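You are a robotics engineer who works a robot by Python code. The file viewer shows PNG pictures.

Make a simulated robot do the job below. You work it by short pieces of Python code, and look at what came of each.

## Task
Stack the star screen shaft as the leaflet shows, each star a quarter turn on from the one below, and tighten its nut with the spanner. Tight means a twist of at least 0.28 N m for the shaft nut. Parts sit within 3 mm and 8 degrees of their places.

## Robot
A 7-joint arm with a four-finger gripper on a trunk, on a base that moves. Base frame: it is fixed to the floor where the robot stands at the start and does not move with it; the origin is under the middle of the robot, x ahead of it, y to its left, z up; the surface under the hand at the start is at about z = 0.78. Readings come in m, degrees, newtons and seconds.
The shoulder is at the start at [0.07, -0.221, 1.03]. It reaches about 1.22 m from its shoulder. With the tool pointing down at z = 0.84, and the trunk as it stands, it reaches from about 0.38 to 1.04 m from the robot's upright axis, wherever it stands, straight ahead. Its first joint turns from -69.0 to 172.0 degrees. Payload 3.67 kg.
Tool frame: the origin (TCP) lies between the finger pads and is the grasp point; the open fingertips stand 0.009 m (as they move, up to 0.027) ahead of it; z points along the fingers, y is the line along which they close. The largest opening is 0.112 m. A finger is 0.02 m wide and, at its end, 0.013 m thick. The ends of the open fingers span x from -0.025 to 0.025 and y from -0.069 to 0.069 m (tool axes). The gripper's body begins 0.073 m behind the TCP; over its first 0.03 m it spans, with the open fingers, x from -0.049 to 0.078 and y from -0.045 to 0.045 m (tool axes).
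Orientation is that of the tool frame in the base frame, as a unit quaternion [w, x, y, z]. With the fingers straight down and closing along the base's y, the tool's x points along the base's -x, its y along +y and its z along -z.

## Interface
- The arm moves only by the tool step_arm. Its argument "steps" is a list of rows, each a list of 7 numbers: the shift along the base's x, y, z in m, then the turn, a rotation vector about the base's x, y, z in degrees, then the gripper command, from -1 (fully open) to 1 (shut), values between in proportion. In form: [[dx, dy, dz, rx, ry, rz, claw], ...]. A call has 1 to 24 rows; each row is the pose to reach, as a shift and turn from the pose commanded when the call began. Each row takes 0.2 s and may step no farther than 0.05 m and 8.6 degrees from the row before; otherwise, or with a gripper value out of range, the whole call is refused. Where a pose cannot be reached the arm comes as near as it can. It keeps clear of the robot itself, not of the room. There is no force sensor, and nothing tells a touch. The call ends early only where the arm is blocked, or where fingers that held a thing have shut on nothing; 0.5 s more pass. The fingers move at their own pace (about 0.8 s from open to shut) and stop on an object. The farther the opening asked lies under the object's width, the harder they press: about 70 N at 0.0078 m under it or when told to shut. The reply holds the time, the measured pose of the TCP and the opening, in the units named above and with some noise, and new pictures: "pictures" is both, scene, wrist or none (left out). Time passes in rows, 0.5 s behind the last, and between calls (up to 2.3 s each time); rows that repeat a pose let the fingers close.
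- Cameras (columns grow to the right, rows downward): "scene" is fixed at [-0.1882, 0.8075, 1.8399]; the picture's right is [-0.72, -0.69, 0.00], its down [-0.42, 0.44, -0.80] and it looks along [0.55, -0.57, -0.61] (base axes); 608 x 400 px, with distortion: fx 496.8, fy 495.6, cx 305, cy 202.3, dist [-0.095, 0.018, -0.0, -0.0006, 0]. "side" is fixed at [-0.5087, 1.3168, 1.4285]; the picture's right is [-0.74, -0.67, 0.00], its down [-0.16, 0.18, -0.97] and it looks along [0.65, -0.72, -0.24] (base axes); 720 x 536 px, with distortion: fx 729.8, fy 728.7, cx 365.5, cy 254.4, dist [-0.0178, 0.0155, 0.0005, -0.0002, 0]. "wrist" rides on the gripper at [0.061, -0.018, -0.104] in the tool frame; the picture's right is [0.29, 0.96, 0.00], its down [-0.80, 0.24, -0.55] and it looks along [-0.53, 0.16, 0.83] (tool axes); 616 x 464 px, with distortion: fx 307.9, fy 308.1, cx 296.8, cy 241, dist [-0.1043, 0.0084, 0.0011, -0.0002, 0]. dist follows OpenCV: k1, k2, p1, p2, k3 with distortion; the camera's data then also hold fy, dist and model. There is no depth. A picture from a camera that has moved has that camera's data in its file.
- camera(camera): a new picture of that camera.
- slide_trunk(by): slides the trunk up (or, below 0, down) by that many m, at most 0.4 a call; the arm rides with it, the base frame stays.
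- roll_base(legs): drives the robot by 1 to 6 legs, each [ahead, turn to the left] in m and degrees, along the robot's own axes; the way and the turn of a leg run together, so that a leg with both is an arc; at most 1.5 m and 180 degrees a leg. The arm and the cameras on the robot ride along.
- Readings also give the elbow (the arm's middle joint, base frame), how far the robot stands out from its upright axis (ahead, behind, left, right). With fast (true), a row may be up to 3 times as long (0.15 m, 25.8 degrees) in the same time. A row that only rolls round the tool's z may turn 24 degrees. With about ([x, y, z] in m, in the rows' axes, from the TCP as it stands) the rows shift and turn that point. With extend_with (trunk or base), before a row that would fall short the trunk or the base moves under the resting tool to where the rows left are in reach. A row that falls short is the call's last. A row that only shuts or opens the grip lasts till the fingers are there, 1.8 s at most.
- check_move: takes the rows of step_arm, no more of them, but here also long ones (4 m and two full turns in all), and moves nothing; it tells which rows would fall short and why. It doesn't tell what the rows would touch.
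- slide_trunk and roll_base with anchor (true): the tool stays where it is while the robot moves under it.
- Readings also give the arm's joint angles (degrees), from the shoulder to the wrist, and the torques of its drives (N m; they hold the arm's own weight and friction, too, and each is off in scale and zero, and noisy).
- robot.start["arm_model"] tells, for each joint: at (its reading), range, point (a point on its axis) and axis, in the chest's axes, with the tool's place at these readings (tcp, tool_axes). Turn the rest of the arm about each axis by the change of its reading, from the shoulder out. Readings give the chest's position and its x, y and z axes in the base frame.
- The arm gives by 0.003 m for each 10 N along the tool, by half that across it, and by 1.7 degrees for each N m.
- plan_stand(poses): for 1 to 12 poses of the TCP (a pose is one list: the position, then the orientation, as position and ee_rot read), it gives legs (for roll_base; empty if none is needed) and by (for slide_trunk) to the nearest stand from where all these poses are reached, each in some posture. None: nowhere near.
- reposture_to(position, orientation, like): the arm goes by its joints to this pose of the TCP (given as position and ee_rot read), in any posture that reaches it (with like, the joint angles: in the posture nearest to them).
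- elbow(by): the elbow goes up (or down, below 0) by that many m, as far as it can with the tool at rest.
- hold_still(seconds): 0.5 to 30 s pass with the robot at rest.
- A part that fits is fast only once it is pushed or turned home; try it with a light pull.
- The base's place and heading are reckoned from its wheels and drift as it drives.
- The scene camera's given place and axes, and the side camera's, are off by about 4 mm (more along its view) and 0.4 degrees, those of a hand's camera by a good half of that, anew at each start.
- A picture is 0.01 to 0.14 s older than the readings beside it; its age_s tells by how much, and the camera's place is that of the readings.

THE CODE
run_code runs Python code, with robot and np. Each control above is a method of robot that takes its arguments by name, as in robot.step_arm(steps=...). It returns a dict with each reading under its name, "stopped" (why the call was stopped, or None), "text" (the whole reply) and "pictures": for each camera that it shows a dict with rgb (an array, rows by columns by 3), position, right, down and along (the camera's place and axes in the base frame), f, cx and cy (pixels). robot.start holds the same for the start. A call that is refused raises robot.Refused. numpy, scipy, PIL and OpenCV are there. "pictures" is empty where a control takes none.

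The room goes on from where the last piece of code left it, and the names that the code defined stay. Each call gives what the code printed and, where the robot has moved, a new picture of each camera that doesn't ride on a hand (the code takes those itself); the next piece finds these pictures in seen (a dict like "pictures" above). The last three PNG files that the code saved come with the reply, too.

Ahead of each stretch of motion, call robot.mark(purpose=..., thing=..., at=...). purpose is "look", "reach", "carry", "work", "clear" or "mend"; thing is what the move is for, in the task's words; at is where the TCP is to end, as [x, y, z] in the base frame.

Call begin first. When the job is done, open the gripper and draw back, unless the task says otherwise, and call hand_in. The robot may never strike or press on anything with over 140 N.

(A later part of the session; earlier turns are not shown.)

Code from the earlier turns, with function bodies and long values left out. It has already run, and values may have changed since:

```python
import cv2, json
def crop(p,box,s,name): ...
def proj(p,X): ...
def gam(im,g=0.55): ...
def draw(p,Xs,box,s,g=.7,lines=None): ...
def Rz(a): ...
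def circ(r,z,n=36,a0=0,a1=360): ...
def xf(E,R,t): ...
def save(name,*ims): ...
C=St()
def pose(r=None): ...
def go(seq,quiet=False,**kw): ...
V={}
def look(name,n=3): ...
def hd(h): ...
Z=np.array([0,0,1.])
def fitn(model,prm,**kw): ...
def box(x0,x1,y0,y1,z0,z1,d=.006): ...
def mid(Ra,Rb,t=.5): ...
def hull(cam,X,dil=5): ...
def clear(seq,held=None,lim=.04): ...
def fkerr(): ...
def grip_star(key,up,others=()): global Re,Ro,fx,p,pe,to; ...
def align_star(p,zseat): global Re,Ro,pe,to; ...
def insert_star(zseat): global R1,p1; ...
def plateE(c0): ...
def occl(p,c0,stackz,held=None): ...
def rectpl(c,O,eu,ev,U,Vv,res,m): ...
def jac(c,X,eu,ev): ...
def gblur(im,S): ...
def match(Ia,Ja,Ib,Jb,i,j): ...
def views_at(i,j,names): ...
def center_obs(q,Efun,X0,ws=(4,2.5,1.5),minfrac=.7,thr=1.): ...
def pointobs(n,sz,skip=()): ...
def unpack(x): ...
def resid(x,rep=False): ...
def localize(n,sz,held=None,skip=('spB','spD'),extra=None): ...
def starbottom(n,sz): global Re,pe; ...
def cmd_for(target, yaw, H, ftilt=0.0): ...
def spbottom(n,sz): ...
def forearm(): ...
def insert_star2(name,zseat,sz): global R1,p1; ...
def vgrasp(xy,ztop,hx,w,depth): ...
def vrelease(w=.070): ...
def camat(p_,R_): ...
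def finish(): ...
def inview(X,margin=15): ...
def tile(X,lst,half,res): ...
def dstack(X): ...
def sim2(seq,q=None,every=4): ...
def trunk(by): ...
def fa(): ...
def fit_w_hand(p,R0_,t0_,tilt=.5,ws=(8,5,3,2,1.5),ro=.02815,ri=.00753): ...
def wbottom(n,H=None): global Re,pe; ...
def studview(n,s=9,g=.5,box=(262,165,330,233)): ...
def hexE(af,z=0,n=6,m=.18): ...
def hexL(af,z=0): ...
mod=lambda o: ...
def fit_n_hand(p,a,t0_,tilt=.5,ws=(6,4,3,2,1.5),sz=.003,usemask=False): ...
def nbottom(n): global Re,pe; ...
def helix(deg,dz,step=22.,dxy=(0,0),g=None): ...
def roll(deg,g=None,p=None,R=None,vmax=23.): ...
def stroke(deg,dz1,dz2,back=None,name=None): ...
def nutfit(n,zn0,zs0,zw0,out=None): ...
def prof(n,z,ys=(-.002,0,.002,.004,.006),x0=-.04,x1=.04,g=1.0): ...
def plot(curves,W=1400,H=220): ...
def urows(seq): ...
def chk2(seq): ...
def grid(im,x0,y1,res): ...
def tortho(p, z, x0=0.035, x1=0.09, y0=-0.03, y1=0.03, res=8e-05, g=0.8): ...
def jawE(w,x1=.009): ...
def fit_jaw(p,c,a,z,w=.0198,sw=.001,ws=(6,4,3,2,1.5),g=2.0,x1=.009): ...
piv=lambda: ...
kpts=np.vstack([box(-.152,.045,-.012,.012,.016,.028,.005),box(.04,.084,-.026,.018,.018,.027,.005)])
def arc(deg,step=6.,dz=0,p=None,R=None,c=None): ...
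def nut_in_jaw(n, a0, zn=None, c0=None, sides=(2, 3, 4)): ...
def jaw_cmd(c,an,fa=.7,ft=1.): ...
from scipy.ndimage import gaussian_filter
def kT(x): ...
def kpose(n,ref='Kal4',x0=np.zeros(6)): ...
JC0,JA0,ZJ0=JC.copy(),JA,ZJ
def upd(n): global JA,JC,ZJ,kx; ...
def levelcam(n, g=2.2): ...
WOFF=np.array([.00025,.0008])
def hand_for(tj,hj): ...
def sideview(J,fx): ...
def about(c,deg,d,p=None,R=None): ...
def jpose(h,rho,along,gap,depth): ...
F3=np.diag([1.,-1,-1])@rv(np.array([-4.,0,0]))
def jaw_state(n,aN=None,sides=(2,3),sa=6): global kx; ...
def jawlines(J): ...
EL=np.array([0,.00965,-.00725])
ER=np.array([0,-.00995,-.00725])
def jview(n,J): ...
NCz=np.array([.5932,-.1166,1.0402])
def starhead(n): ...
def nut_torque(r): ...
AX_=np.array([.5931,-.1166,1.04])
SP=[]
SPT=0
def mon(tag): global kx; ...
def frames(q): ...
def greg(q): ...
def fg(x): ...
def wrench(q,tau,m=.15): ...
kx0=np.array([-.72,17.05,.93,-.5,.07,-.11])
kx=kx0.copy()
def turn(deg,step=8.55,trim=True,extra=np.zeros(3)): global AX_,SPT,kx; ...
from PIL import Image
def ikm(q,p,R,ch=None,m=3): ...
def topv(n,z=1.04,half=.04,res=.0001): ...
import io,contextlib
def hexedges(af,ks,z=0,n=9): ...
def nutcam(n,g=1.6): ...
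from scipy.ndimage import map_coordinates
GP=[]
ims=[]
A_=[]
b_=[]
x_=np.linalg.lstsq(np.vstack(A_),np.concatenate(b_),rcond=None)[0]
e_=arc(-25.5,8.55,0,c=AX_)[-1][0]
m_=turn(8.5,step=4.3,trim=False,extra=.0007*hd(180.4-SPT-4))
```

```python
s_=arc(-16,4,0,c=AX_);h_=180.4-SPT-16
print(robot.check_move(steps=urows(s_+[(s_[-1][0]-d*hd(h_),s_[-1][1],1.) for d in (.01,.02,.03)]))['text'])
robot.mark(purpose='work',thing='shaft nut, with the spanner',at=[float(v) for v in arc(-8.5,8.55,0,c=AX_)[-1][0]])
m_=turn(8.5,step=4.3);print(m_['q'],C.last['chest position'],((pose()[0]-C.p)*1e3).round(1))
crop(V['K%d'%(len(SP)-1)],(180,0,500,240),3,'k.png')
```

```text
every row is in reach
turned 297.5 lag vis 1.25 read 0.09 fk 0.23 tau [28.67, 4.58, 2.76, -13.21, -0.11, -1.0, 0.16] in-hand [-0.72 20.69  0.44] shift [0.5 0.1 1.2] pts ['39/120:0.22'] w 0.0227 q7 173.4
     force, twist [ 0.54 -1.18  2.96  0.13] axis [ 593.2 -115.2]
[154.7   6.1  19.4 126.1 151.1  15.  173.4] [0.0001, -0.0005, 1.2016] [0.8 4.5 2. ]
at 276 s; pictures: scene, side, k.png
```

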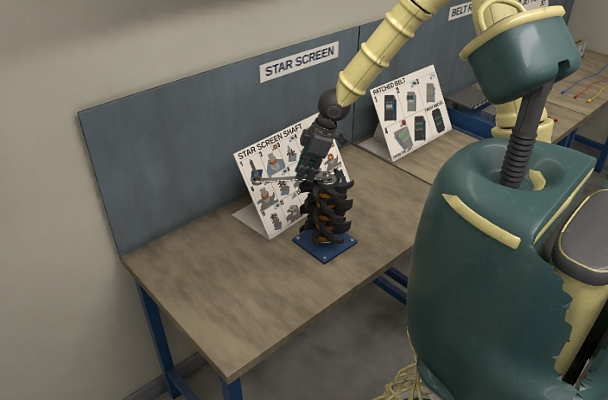

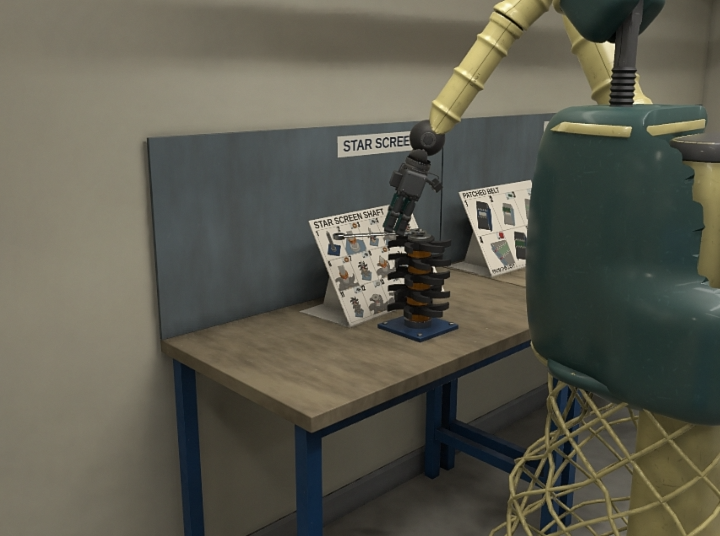

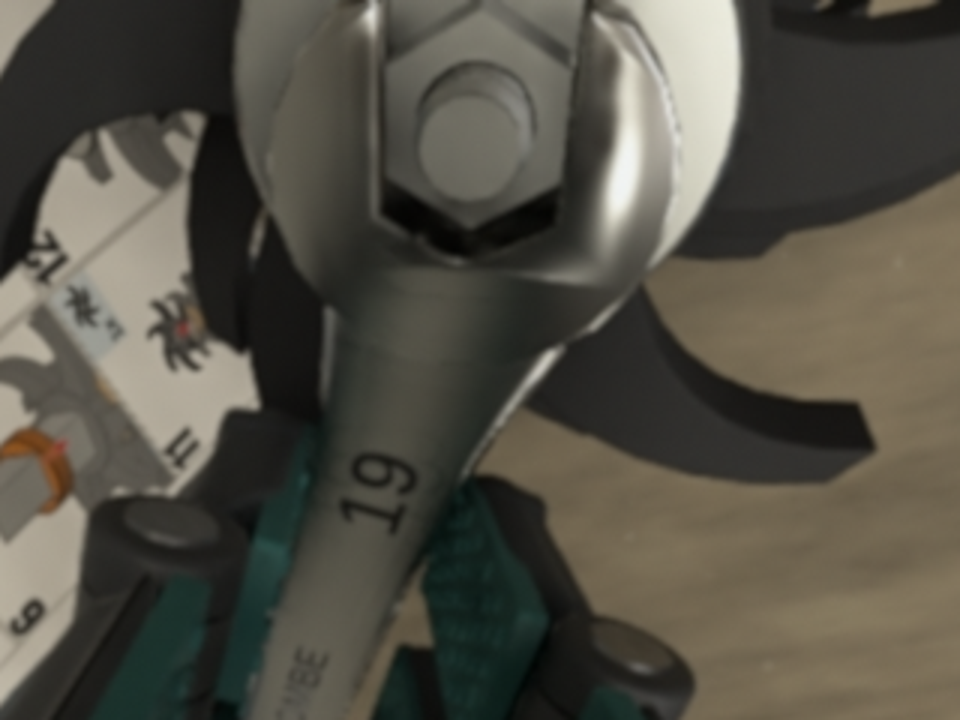

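```python
ims=[]
for n in ['K0','K12','K18','K22','K24','K26','K27','K28','K30','K32']:
    a=V[n]['f32'][0:340,215:425]
    ims.append(np.array(Image.fromarray(gam(np.clip(a,0,255),.7)).resize((390,631),Image.BICUBIC)))
Image.fromarray(np.vstack([np.hstack(ims[:5]),np.hstack(ims[5:])])).save('seq.png')
def hp(n_):
    g_=np.log(V[n_]['f32'].mean(2)+10);return (gaussian_filter(g_,.6)-gaussian_filter(g_,2.)).astype(np.float32)
for i in range(len(SP)):
    o_=[]
    for (x0,y0,x1,y1) in ((294,150,320,180),(262,220,286,275)):
        r_=cv2.matchTemplate(cv2.resize(hp('K%d'%i)[y0-6:y1+6,x0-6:x1+6],None,fx=5,fy=5,interpolation=cv2.INTER_CUBIC),cv2.resize(hp('K0'),None,fx=5,fy=5,interpolation=cv2.INTER_CUBIC)[y0*5:y1*5,x0*5:x1*5],cv2.TM_CCOEFF_NORMED);_,m,_,l=cv2.minMaxLoc(r_);o_.append((round(l[0]/5-6,1),round(l[1]/5-6,1),round(m,2)))
    print(i,SP[i]['a'],o_,SP[i]['kx'].round(1))
```

```text
0 0 [(0.0, 0.0, 1.0), (0.0, 0.0, 1.0)] [-0.8 17.   0.9 -0.5  0.1 -0.1]
1 34 [(0.0, 0.0, 1.0), (0.0, 0.0, 0.89)] [-0.7 17.1  0.9 -0.5  0.1 -0.1]
2 42.5 [(0.0, 0.0, 1.0), (-0.2, -0.2, 0.76)] [-0.7 17.1  0.9 -0.5  0.1 -0.1]
3 51.0 [(0.0, 0.0, 1.0), (-0.2, -0.4, 0.78)] [-0.7 17.1  0.9 -0.5  0.1 -0.1]
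4 59.5 [(0.0, 0.0, 1.0), (-0.2, -0.4, 0.65)] [-0.7 17.   0.9 -0.5  0.1 -0.1]
5 68.0 [(0.0, 0.0, 1.0), (0.2, -0.2, 0.59)] [-0.7 16.9  0.8 -0.5  0.1 -0.1]
6 76.5 [(0.0, 0.0, 1.0), (0.6, -0.4, 0.45)] [-0.7 17.   0.7 -0.5  0.  -0. ]
7 85.0 [(0.0, 0.0, 0.99), (-0.4, -0.4, 0.5)] [-0.6 17.1  0.8 -0.5  0.1 -0.1]
8 93.5 [(0.0, 0.0, 0.96), (-0.2, -0.6, 0.71)] [-0.5 17.2  1.  -0.5  0.1 -0.1]
9 102.0 [(0.2, 0.0, 0.96), (0.2, -0.2, 0.6)] [-0.6 17.   0.9 -0.5  0.1 -0.1]
10 110.5 [(0.0, -0.2, 0.98), (0.2, -0.6, 0.45)] [-0.3 15.9  1.5 -0.5  0.1 -0. ]
11 119.0 [(0.0, -0.2, 0.99), (-0.4, -0.6, 0.43)] [-0.6 16.8  1.2 -0.5  0.1 -0.1]
12 127.5 [(0.0, -0.2, 0.99), (-0.2, -0.6, 0.63)] [-0.7 17.1  0.9 -0.4  0.1 -0.1]
13 136.0 [(0.2, -0.2, 0.98), (0.2, -0.4, 0.79)] [-0.8 17.1  0.9 -0.4  0.1 -0.1]
14 144.5 [(0.2, -0.2, 0.96), (0.6, 0.0, 0.75)] [-0.7 17.1  0.9 -0.4  0.1 -0.1]
15 153.0 [(0.0, -0.2, 0.92), (0.6, -0.2, 0.75)] [-0.8 17.1  0.9 -0.4  0.1 -0.1]
16 161.5 [(0.0, -0.2, 0.86), (0.6, -0.2, 0.67)] [-0.7 17.1  0.9 -0.4  0.1 -0.1]
17 170.0 [(0.0, -0.2, 0.88), (0.6, -0.4, 0.41)] [-0.5 17.2  1.  -0.4  0.1 -0.1]
18 178.5 [(0.0, -0.2, 0.95), (0.0, -0.6, 0.35)] [-0.7 17.2  0.9 -0.4  0.1 -0.1]
19 187.0 [(0.2, -0.2, 0.96), (-1.4, 6.0, 0.35)] [-0.8 17.3  1.  -0.4  0.1 -0.1]
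20 195.5 [(0.0, -0.2, 0.92), (0.6, -0.4, 0.72)] [-0.7 17.3  0.9 -0.4  0.1 -0.1]
21 204.0 [(0.0, -0.2, 0.93), (1.0, -0.4, 0.72)] [-0.7 17.3  0.8 -0.4  0.  -0.1]
22 212.5 [(0.0, -0.2, 0.96), (1.2, -0.6, 0.47)] [-0.6 17.4  0.8 -0.4  0.1 -0.1]
23 221.0 [(0.0, -0.4, 0.97), (-2.4, 6.0, 0.35)] [-0.6 17.4  0.8 -0.4  0.  -0.1]
24 229.5 [(0.0, -0.2, 0.98), (-1.2, 6.0, 0.14)] [-0.6 17.4  0.9 -0.4  0.1 -0.1]
25 238.0 [(0.0, -0.2, 0.98), (4.2, -0.8, 0.21)] [-0.8 18.4  0.6 -0.4  0.1 -0.1]
26 246.5 [(0.2, -0.2, 0.99), (-3.2, -3.0, 0.19)] [-0.4 18.7  2.1 -0.4  0.2 -0.1]
27 255.0 [(0.0, -0.2, 0.98), (-2.4, 3.6, 0.26)] [ 0.4 17.7  3.9 -0.4  0.3 -0.1]
28 263.5 [(0.0, -0.2, 0.96), (-1.4, 3.4, 0.32)] [-0.8 20.6 -1.  -0.5  0.  -0. ]
29 272.0 [(0.0, -0.2, 0.95), (-2.2, -6.0, 0.2)] [-0.1 21.2  2.2 -0.5  0.2 -0.1]
30 280.5 [(0.0, -0.2, 0.95), (0.0, -6.0, 0.29)] [-0.7 20.6  0.6 -0.5  0.1 -0.1]
31 289.0 [(0.0, -0.2, 0.96), (1.8, -4.6, 0.7)] [-0.8 20.6  0.5 -0.5  0.1 -0.1]
32 297.5 [(0.0, -0.2, 0.96), (1.8, -4.8, 0.64)] [-0.7 20.7  0.4 -0.5  0.1 -0.1]
at 276 s; pictures: seq.png
```

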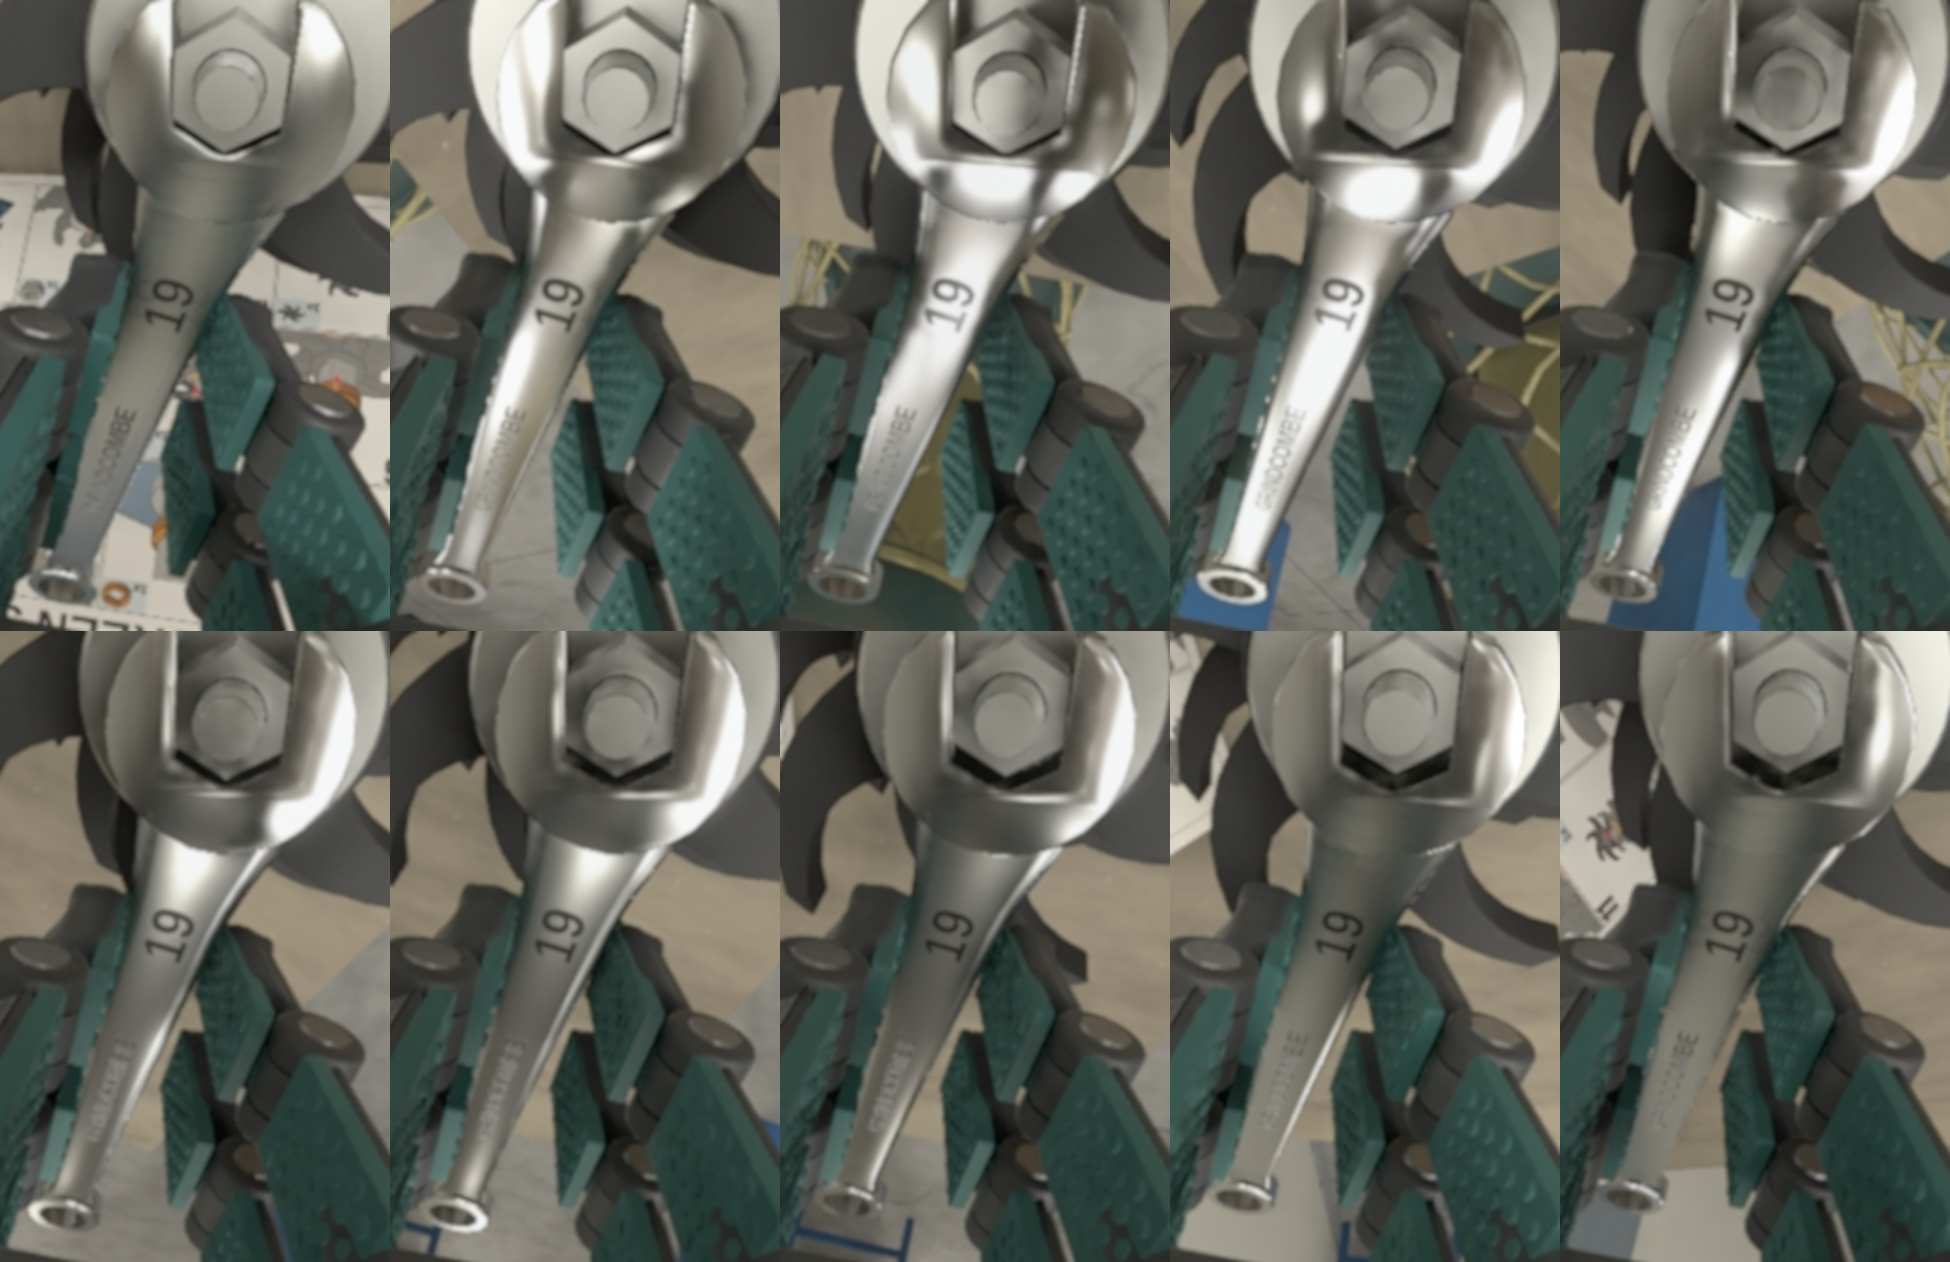

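```python
WO2=np.array([.00036,.0009,0])
def nstate(n,an,turned,k=None,c0=None,span=.004,sa=3,show_=True):
    p=V[n];q=levelcam(n,1.6);k=kx if k is None else k;R_,t_=kT(k);Rj=p['cR']@R_@Rz(JA0)@F3;tj=p['cp']+p['cR']@(R_@np.r_[JC0,ZJ0]+t_);hj=np.degrees(np.arctan2(Rj[1,0],Rj[0,0]))
    T_=lambda X:np.array(X)@Rj.T+tj;m=hull(q,T_(box(-.1,-.012,-.03,.03,-.008,0,.005)),3)
    for s in (1,-1):
        a_=np.radians(np.linspace(30,180,16));o_=np.vstack([[[-.0051,s*.0097,0],[.0155,s*.0097,0]],np.c_[.0222*np.cos(a_[:-3])-.0022,s*.0222*np.sin(a_[:-3])-.0003,0*a_[:-3]]])
        m|=hull(q,T_(np.vstack([o_,o_-.0073*Z])),3);o_=np.array([[-.0051,s*.0097,0],[-.0107,0,0],[-.024,0,0],[-.018,s*.016,0]]);m|=hull(q,T_(np.vstack([o_,o_-.0073*Z])),3)
    q['mask']=m;dz_=turned/360*.00175;c0=NCz.copy() if c0 is None else c0
    hc=np.degrees(np.arctan2(*(q['position']-c0)[1::-1]));ks=[k_ for k_ in range(6) if np.cos(np.radians(an+30+60*k_-hc))>.5]
    def parts(o):
        c=o['c'];Ra=Rz(o['a'])
        return [xf(hexedges(.019,range(6)),Ra,c),xf(hexedges(.019,ks,-.0096),Ra,c),xf(circ(.00495,0,14,-70,70),Rz(hc),c+(.0068+dz_)*Z),xf(circ(.0281,0,120),np.eye(3),c+WO2+o['w']-(.0112-dz_)*Z)]
    g_=gaussian_filter(np.log(p['f32'].mean(2)+10),.7);gy,gx=np.gradient(g_);gx[m]=0;gy[m]=0;best=(-1,)
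    for a in an+np.arange(-sa,sa+.1,3):
      E0=np.vstack(parts(dict(c=c0,a=a,w=np.zeros(3))));t=proj(q,E0[:,:3]+1e-4*E0[:,3:])-proj(q,E0[:,:3]);t/=np.linalg.norm(t,axis=1,keepdims=True)
      for ez in (-.002,0,.002):
        for ex in np.arange(-span,span,.00025):
          for ey in np.arange(-span,span,.00025):
            uv=proj(q,E0[:,:3]+[ex,ey,ez]);s_=np.sqrt(abs(map_coordinates(gx,uv[:,::-1].T,order=1)*t[:,1]-map_coordinates(gy,uv[:,::-1].T,order=1)*t[:,0])).sum()
            if s_>best[0]: best=(s_,c0+[ex,ey,ez],a)
    with contextlib.redirect_stdout(io.StringIO()) as f_:
        o=fitn(lambda o:[(q,E) for E in parts(o)],dict(c=(best[1],.002),a=(best[2],3),w=(np.zeros(3),[.00015,.00015,1e-6])),ws=(1.5,1.2,1),thr=.7,quiet=True)
    c=o['c'];Rn=Rz(o['a']);el=Rn.T@(T_(EL)-c);er=Rn.T@(T_(ER)-c)
    print(n,'nut',(c*1e3).round(2),'a %.2f jaw %.2f'%(o['a'],hj),'along %.2f | left gap %.2f depth %.2f | right gap %.2f depth %.2f'%((Rn.T@(c-tj))[0]*1e3,el[1]*1e3-9.5,-el[2]*1e3,-er[1]*1e3-9.5,-er[2]*1e3),f_.getvalue().strip())
    return dict(c=c,a=o['a'],hj=hj,Rj=Rj,tj=tj,el=el,er=er)
print(NCz,EL,ER,SP[0]['q'])
for n in ('Kr1','Kr2','Kr3','Kr4','Kr5'):
    with contextlib.redirect_stdout(io.StringIO()): k_=kpose(n,x0=kx0)
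    J=nstate(n,180,0,k_,span=.002);print(k_.round(2))
    if n=='Kr1': save('j1.png',jview(n,J))
k_=kpose('K32',x0=SP[-1]['kx']);J=nstate('K32',180.4-SPT,SPT,k_,np.r_[AX_[:2],1.0385],span=.003);save('j2.png',jview('K32',J))
```

```text
[ 0.5932 -0.1166  1.0402] [ 0.       0.00965 -0.00725] [ 0.      -0.00995 -0.00725] [116.5  40.9  68.8 122.9  87.3  83.  -84.4]
Kr1 nut [ 593.55 -118.33 1042.3 ] a 180.94 jaw -179.51 along 7.86 | left gap -0.55 depth 2.02 | right gap 0.57 depth -2.74 pts ['27/54:0.28', '0/18:9.00', '14/14:0.29', '15/120:0.17']
[-0.8  16.91  0.95 -0.51  0.07 -0.11]
Kr2 nut [ 593.31 -116.66 1041.51] a 180.85 jaw -179.00 along 7.78 | left gap 2.02 depth 4.20 | right gap -1.72 depth 0.80 pts ['25/54:0.16', '2/18:1.14', '14/14:0.18', '18/120:0.07']
[-0.79 16.92  0.95 -0.5   0.07 -0.11]
Kr3 nut [ 592.82 -116.01 1042.24] a 180.52 jaw -179.09 along 8.29 | left gap -0.24 depth 4.72 | right gap 0.54 depth 1.32 pts ['18/54:0.19', '0/18:9.00', '14/14:0.15', '18/120:0.10']
[-0.78 16.94  0.94 -0.51  0.07 -0.11]
Kr4 nut [ 593.45 -116.39 1041.43] a 179.31 jaw -179.12 along 6.93 | left gap -0.79 depth 4.17 | right gap 1.39 depth 4.19 pts ['12/54:0.08', '0/18:9.00', '12/14:0.77', '25/120:0.13']
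[-0.72 17.    0.94 -0.51  0.07 -0.11]
Kr5 nut [ 592.78 -116.63 1041.65] a 179.47 jaw -179.58 along 2.62 | left gap 0.24 depth 9.25 | right gap 0.36 depth 9.23 pts ['18/54:0.11', '17/18:0.06', '14/14:0.24', '33/120:0.13']
[-0.76 17.01  0.93 -0.5   0.07 -0.11]
K32 spanner turn deg [-0.72 20.69  0.44] shift mm [-0.47  0.06 -0.11] ncc 0.74
K32 nut [ 592.62 -116.86 1039.54] a -116.38 jaw -116.85 along 4.30 | left gap 0.21 depth 5.93 | right gap 0.39 depth 5.57 pts ['32/54:0.24', '12/18:0.05', '14/14:0.27', '32/120:0.12']
at 276 s; pictures: j1.png, j2.png
```

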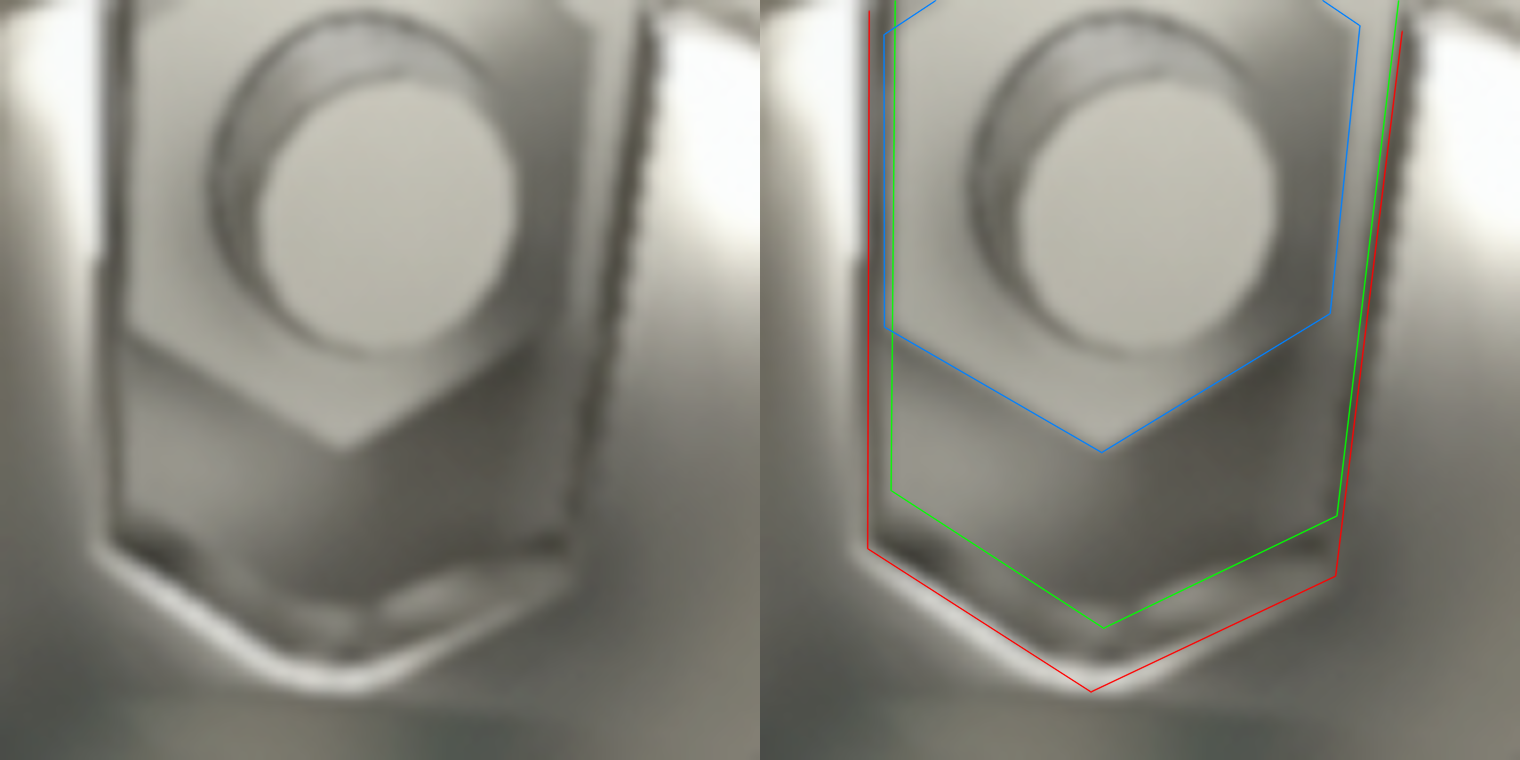

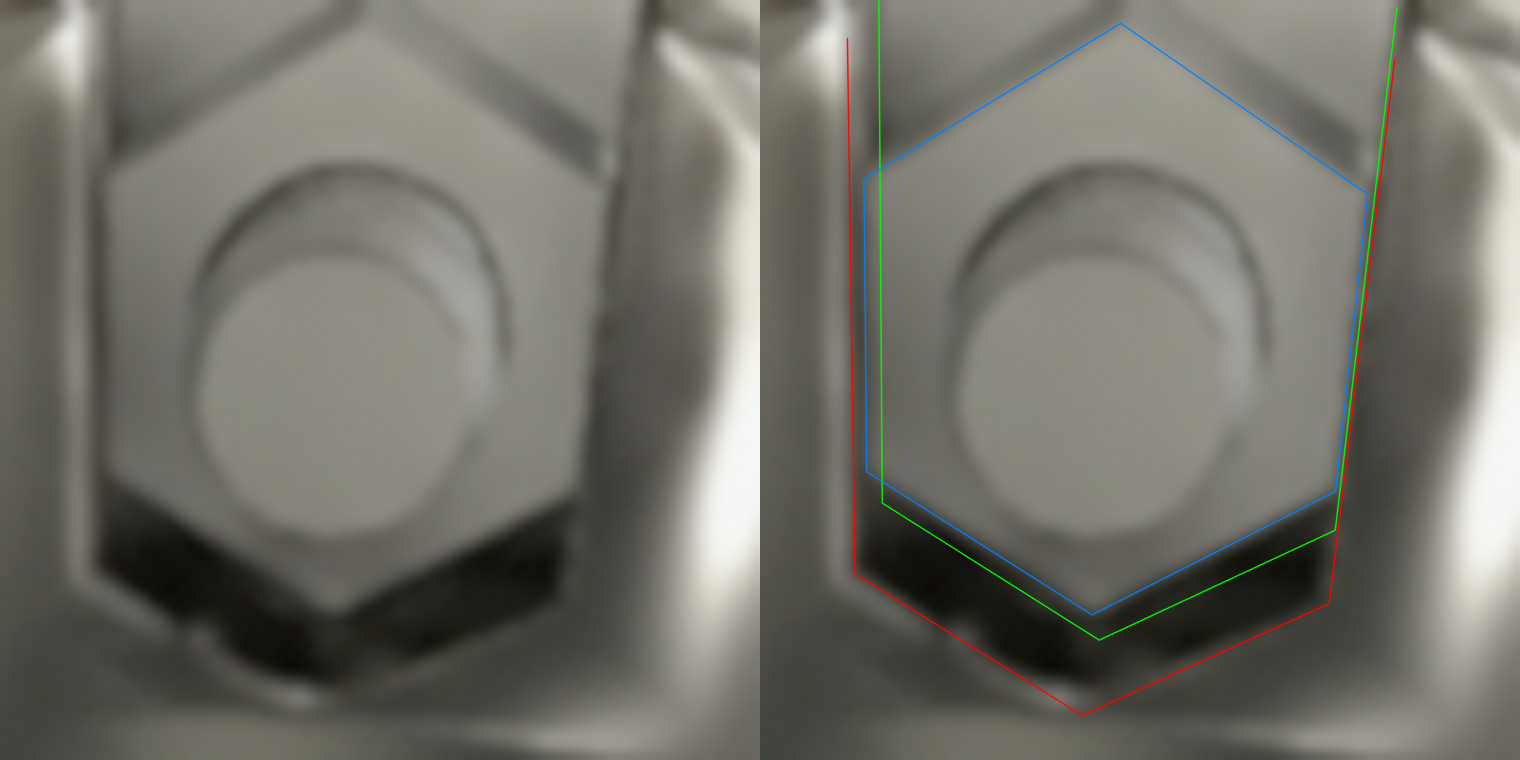

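```python
kx0=k_.copy();kx=kx0.copy();h0=J['hj'];NCz=J['c'].copy()
seq=[(C.p+.003*Z,C.R,1.),(C.p+.008*Z,C.R,1.),(C.p+.014*Z,C.R,1.)]
hs_=h0+np.r_[1,4,10,10+8.4*np.arange(1,19)]
for i,h in enumerate(hs_):
    p_,R_,_=jpose(h,0,.0043,.0003,-.0125);t=min(1,(i+1)/3)
    seq.append((p_,mid(Rz(h-h0)@C.R,R_,t),1.))
print([np.round((s[0]-C.p)*1e3,1) for s in seq[:7]])
Rk,tk=kT(kx);kp=kpts@Rk.T+tk
clear(seq,kp);chk2(seq)
robot.mark(purpose='work',thing='shaft nut: swing the spanner back for a new bite',at=[float(v) for v in jpose(h0+300,0,.0025,.0003,.0065)[0]])
go(seq);look('B1',4);kx=kpose('B1',x0=kx0)
J=nstate('B1',h0+180,SPT,span=.004,sa=9);save('j1.png',jview('B1',J));crop(V['B1'],(180,0,500,340),3,'k.png')
```

```text
[array([0., 0., 3.]), array([0., 0., 8.]), array([ 0.,  0., 14.]), array([-2. , -0.5, 21.9]), array([-4.6,  1.3, 21.9]), array([-10. ,   4.4,  21.9]), array([-18. ,   7.9,  21.9])]
24 {('fing', 'shaft'): (0.0247, 0), ('fing', 'stack'): (0.0112, 0), ('held', 'shaft'): (0.0, 0), ('held', 'stack'): (0.0089, 0)}
every row is in reach
t 281.4 p [ 0.5434 -0.1473  1.0873] err mm [0.6 2.9 1.1] deg [-0.   -0.1   0.11] w 0.0227
  q [127.7, 39.8, 55.7, 119.3, 129.1, 85.0, 35.5] tau [31.78, -8.3, 13.07, -7.6, 0.77, 0.37, 0.13] elb [0.4141, -0.5338, 1.4389] chest [0.0002, -0.001, 1.2016]
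B1 spanner turn deg [-0.87 20.77  0.31] shift mm [-0.33  0.05 -0.13] ncc 0.76
B1 nut [ 592.43 -114.09 1040.08] a 63.77 jaw 44.50 along 6.24 | left gap -0.21 depth -11.97 | right gap -0.29 depth -12.01 pts ['31/54:0.18', '0/18:9.00', '14/14:0.05', '15/120:0.19']
at 281 s; pictures: scene, side, j1.png, k.png
```

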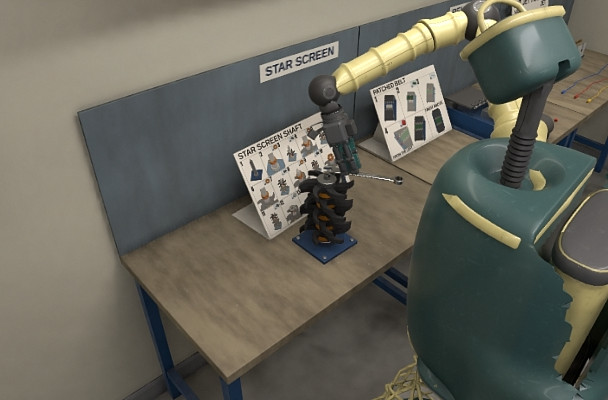

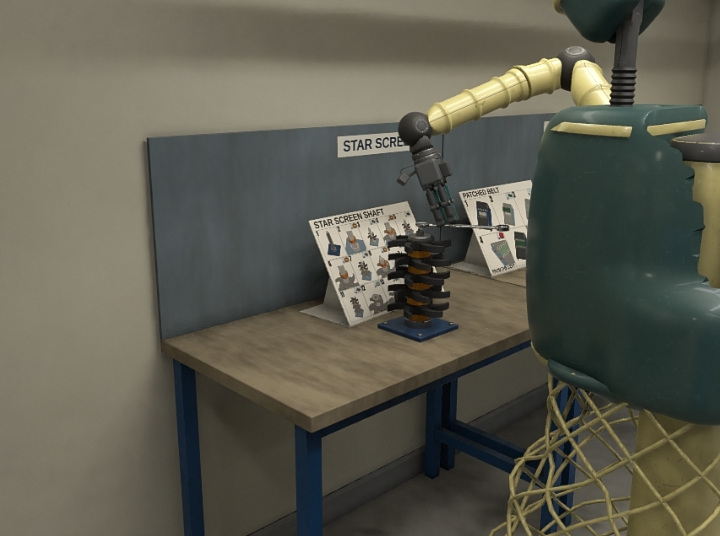

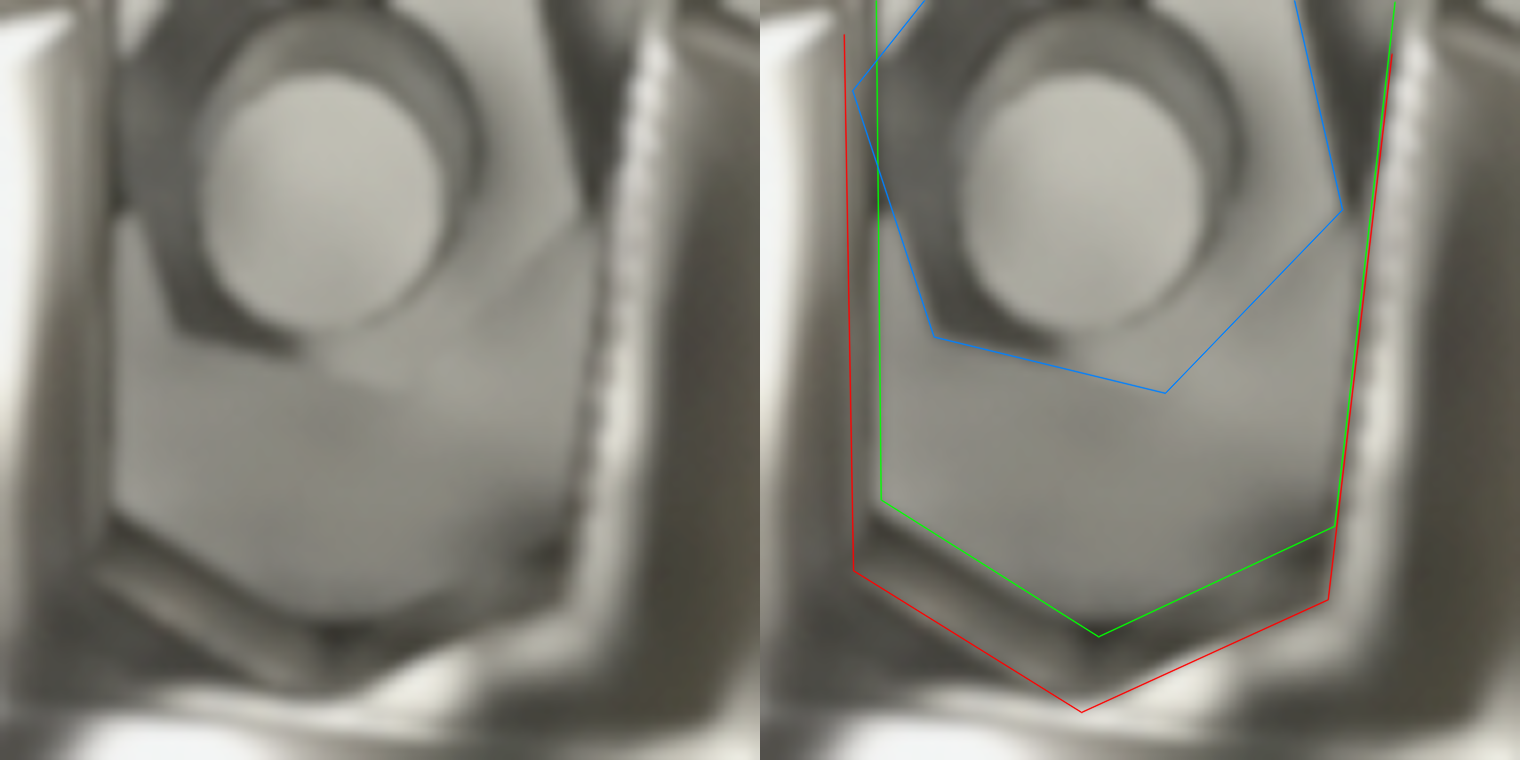

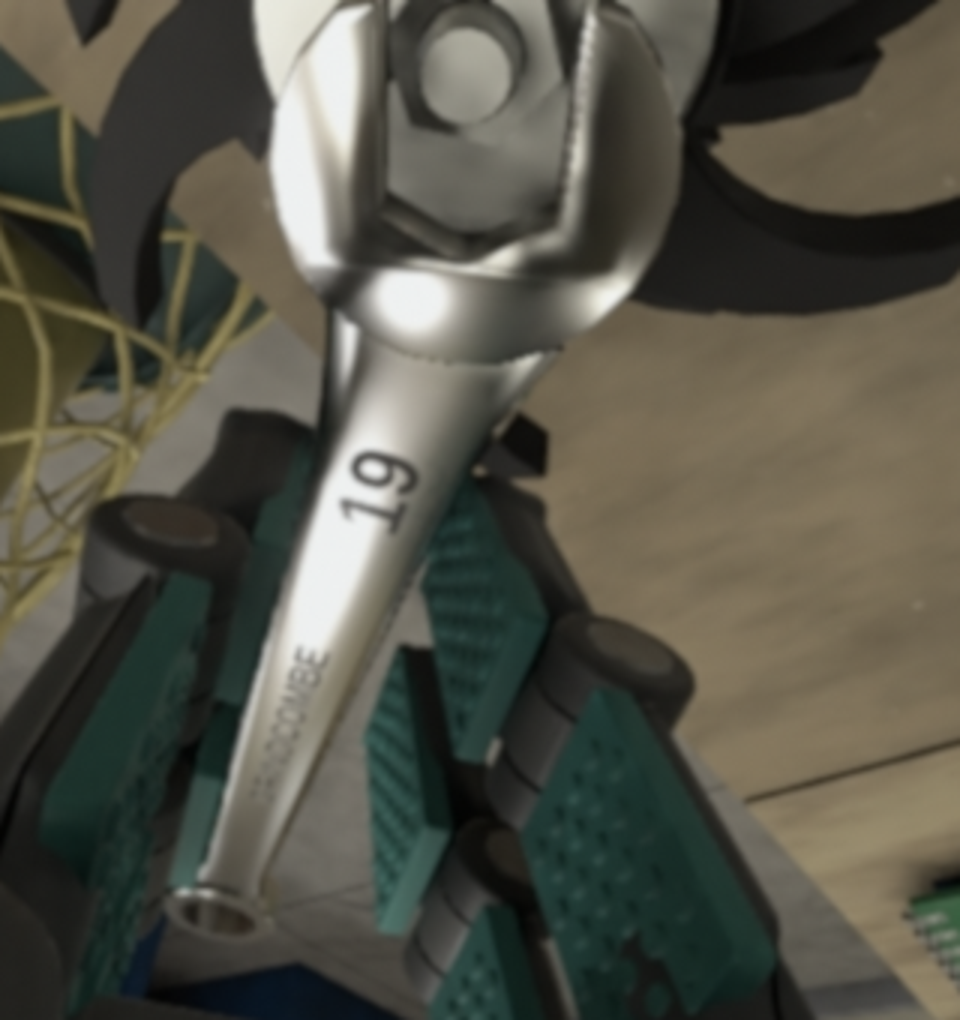

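```python
kx0=np.array([-.78,20.73,.45,-.4,.06,-.12]);kx=kx0.copy();NCz=np.array([.5932,-.1170,1.0402]);HN2=183.7
h1=hs_[-1];hs2=np.r_[h1+4,np.linspace(h1+12,HN2-16,15),HN2-9.5,HN2-4,HN2-1,HN2,HN2]
seq=[]
for i,h in enumerate(hs2):
    j=len(hs2)-1-i
    seq.append(jpose(h,np.interp(j,[1,6],[10,0]),np.interp(j,[1,6],[.0075,.0043]),np.interp(j,[1,6],[.0011,.0003]),np.interp(j,[0,1,2,3,4],[-.0028,-.0045,-.008,-.011,-.012])))
Rk,tk=kT(kx);kp=kpts@Rk.T+tk
clear(seq,kp);chk2(seq)
robot.mark(purpose='work',thing='shaft nut: set the spanner on for a new bite',at=[float(v) for v in jpose(HN2,0,.0025,.0003,.0065)[0]])
go(seq);look('B2',4);k_=kpose('B2',x0=kx0)
J=nstate('B2',HN2,SPT,k_,span=.004,sa=3);save('j1.png',jview('B2',J))
```

```text
21 {('fing', 'stack'): (0.0217, 20), ('held', 'shaft'): (0.0, 19), ('held', 'stack'): (0.0198, 20), ('fing', 'shaft'): (0.0394, 20)}
every row is in reach
t 286.1 p [ 0.6561 -0.127   1.0771] err mm [-0.3  3.7  0.7] deg [-0.16  0.02 -0.2 ] w 0.0227
  q [118.5, 45.6, 67.8, 125.0, 86.1, 73.7, -86.4] tau [31.8, -7.73, 15.86, -6.47, -0.71, -0.35, 0.22] elb [0.4169, -0.5687, 1.3763] chest [-0.0004, -0.001, 1.2026]
B2 spanner turn deg [-0.82 20.88  0.43] shift mm [-0.26  0.07 -0.1 ] ncc 0.75
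B2 nut [ 593.37 -116.76 1040.45] a 183.23 jaw -176.26 along 7.23 | left gap 1.24 depth -2.58 | right gap -0.94 depth -6.01 pts ['26/54:0.12', '0/18:9.00', '14/14:0.13', '19/120:0.11']
at 286 s; pictures: scene, side, j1.png
```

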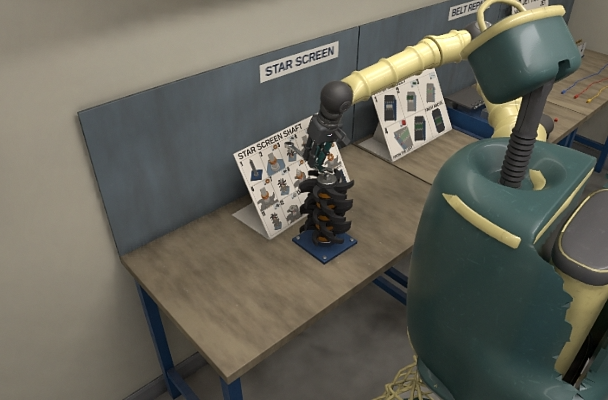

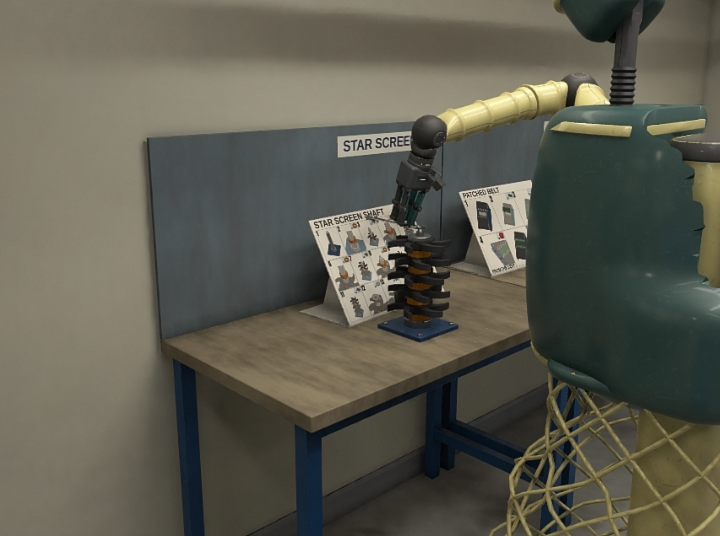

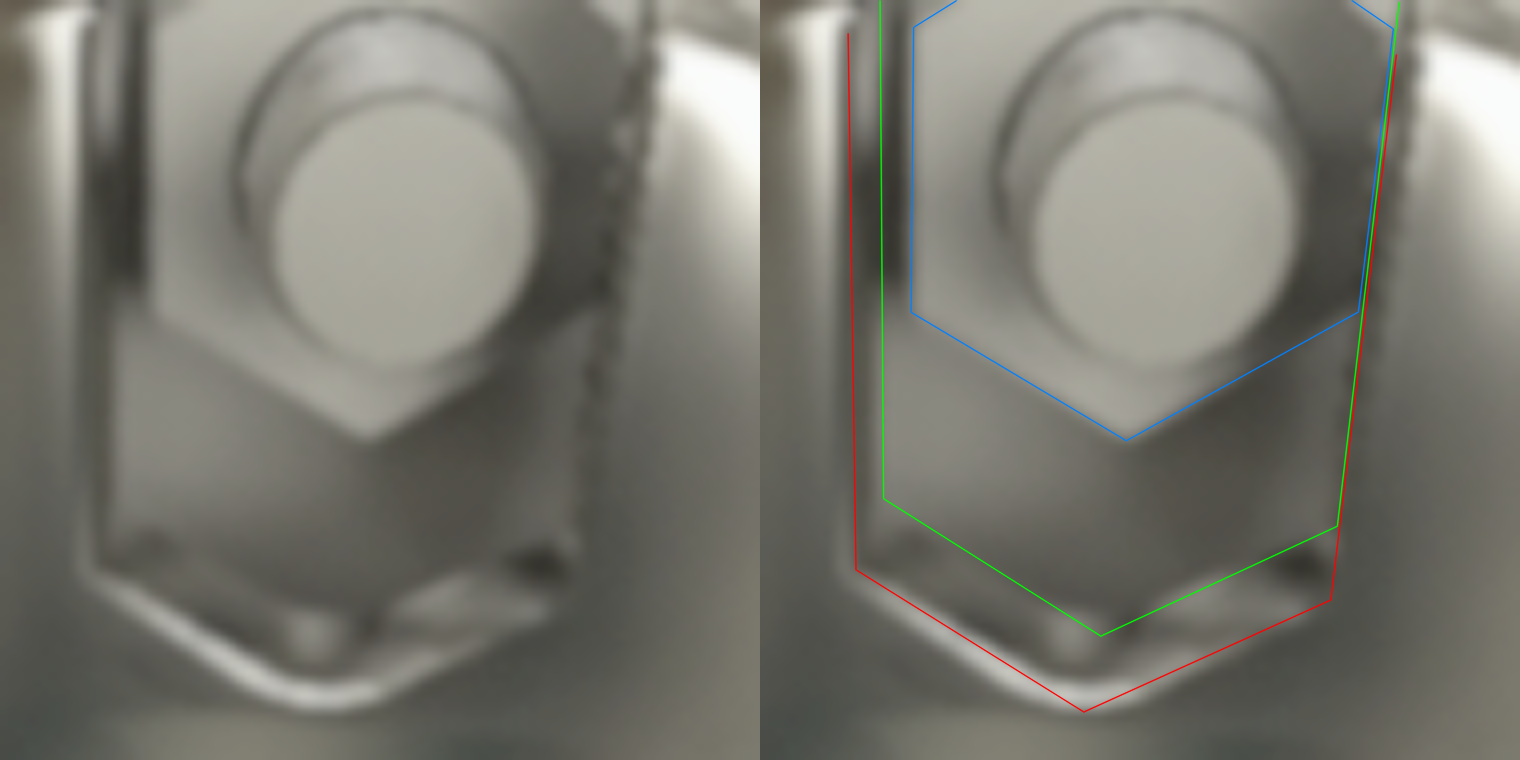

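```python
kx0=k_.copy();kx=kx0.copy();NCz=J['c'].copy();HN2=183.5
seq=[jpose(HN2,10,.0072,g,d) for g,d in ((.0012,-.0005),(.0011,.0018),(.0005,.0028),(-.0006,.0029))]
go(seq);look('B3',4);k_=kpose('B3',x0=kx0)
J=nstate('B3',HN2,SPT,k_,span=.003,sa=3);save('j1.png',jview('B3',J));print(wrench(np.array(C.last['joint angles']),np.array(C.last['joint torques'])))
```

```text
t 287.4 p [ 0.6565 -0.1271  1.0719] err mm [0.3 1.9 0.8] deg [-0.07  0.27  0.05] w 0.0227
  q [118.2, 45.5, 67.5, 125.0, 85.7, 73.4, -86.1] tau [32.04, -7.55, 16.61, -7.16, -0.66, -0.46, 0.1] elb [0.4195, -0.5673, 1.3778] chest [-0.0003, -0.0013, 1.2025]
B3 spanner turn deg [-0.81 20.9   0.44] shift mm [-0.26  0.07 -0.1 ] ncc 0.74
B3 nut [ 592.   -115.33 1039.29] a 183.56 jaw -176.51 along 8.48 | left gap 0.91 depth 1.73 | right gap -0.61 depth -1.67 pts ['26/54:0.12', '0/18:9.00', '14/14:0.18', '19/120:0.10']
(array([ 0.42354154, -0.10777664,  1.01472969, -0.01396894]), array([0.69183375, 0.79108927, 1.2265879 , 0.10538102]))
at 287 s; pictures: scene, side, j1.png
```

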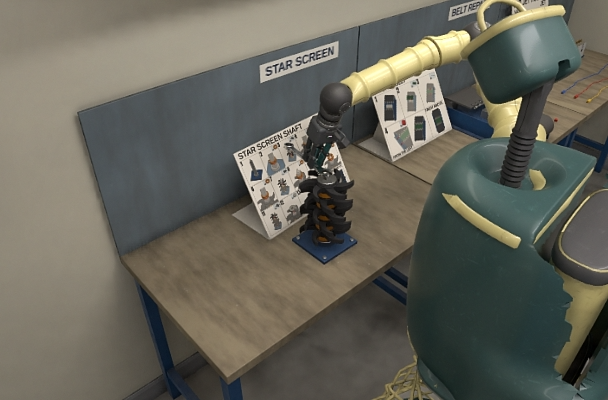

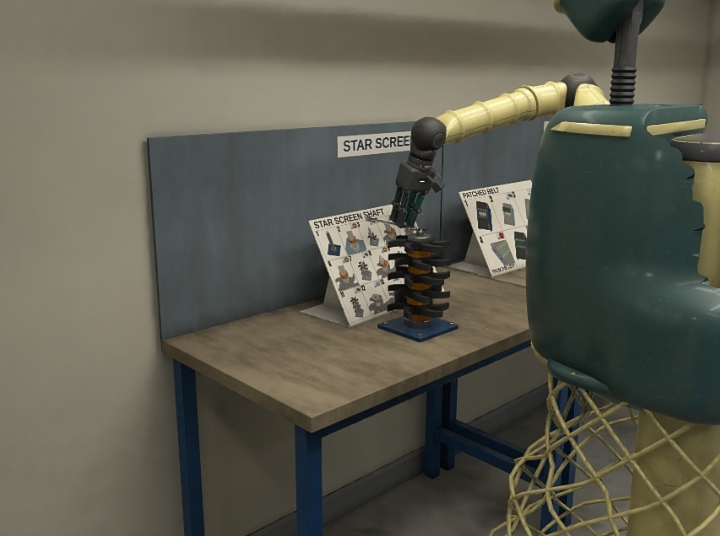

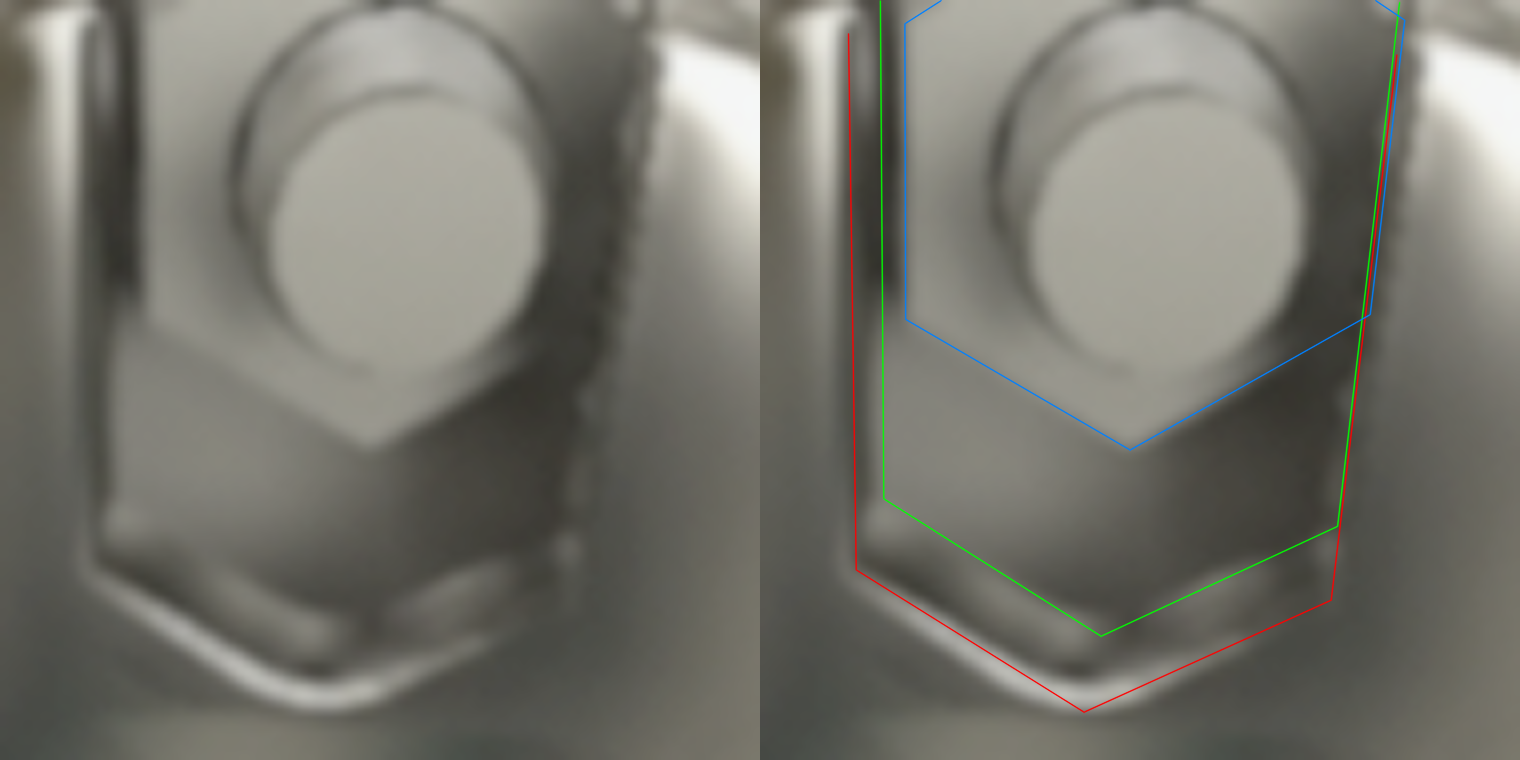

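```python
NCz=J['c'].copy()
seq=[jpose(HN2,10,.0078,-.0005,.0026)]
go(seq);look('B4',4);k_=kpose('B4',x0=kx0)
J=nstate('B4',HN2,SPT,k_,span=.003,sa=3);save('j1.png',jview('B4',J));print(wrench(np.array(C.last['joint angles']),np.array(C.last['joint torques'])))
```

```text
t 287.9 p [ 0.6554 -0.1243  1.0726] err mm [-0.   3.3  2.4] deg [-0.07  0.27  0.05] w 0.0227
  q [118.3, 45.2, 67.6, 125.1, 85.8, 73.4, -85.8] tau [32.4, -7.79, 15.34, -6.46, -0.6, -0.25, 0.06] elb [0.42, -0.5661, 1.3763] chest [-0.0003, -0.0011, 1.2026]
B4 spanner turn deg [-0.79 20.91  0.44] shift mm [-0.26  0.07 -0.09] ncc 0.74
B4 nut [ 593.02 -115.75 1037.94] a 183.08 jaw -176.51 along 6.82 | left gap -1.05 depth 1.23 | right gap 1.35 depth -2.17 pts ['28/54:0.15', '0/18:9.00', '14/14:0.24', '20/120:0.14']
(array([-0.17603752, -0.8769441 ,  0.18594168, -0.00379602]), array([0.69126682, 0.79193951, 1.22799494, 0.10537763]))
at 288 s; pictures: scene, side, j1.png
```

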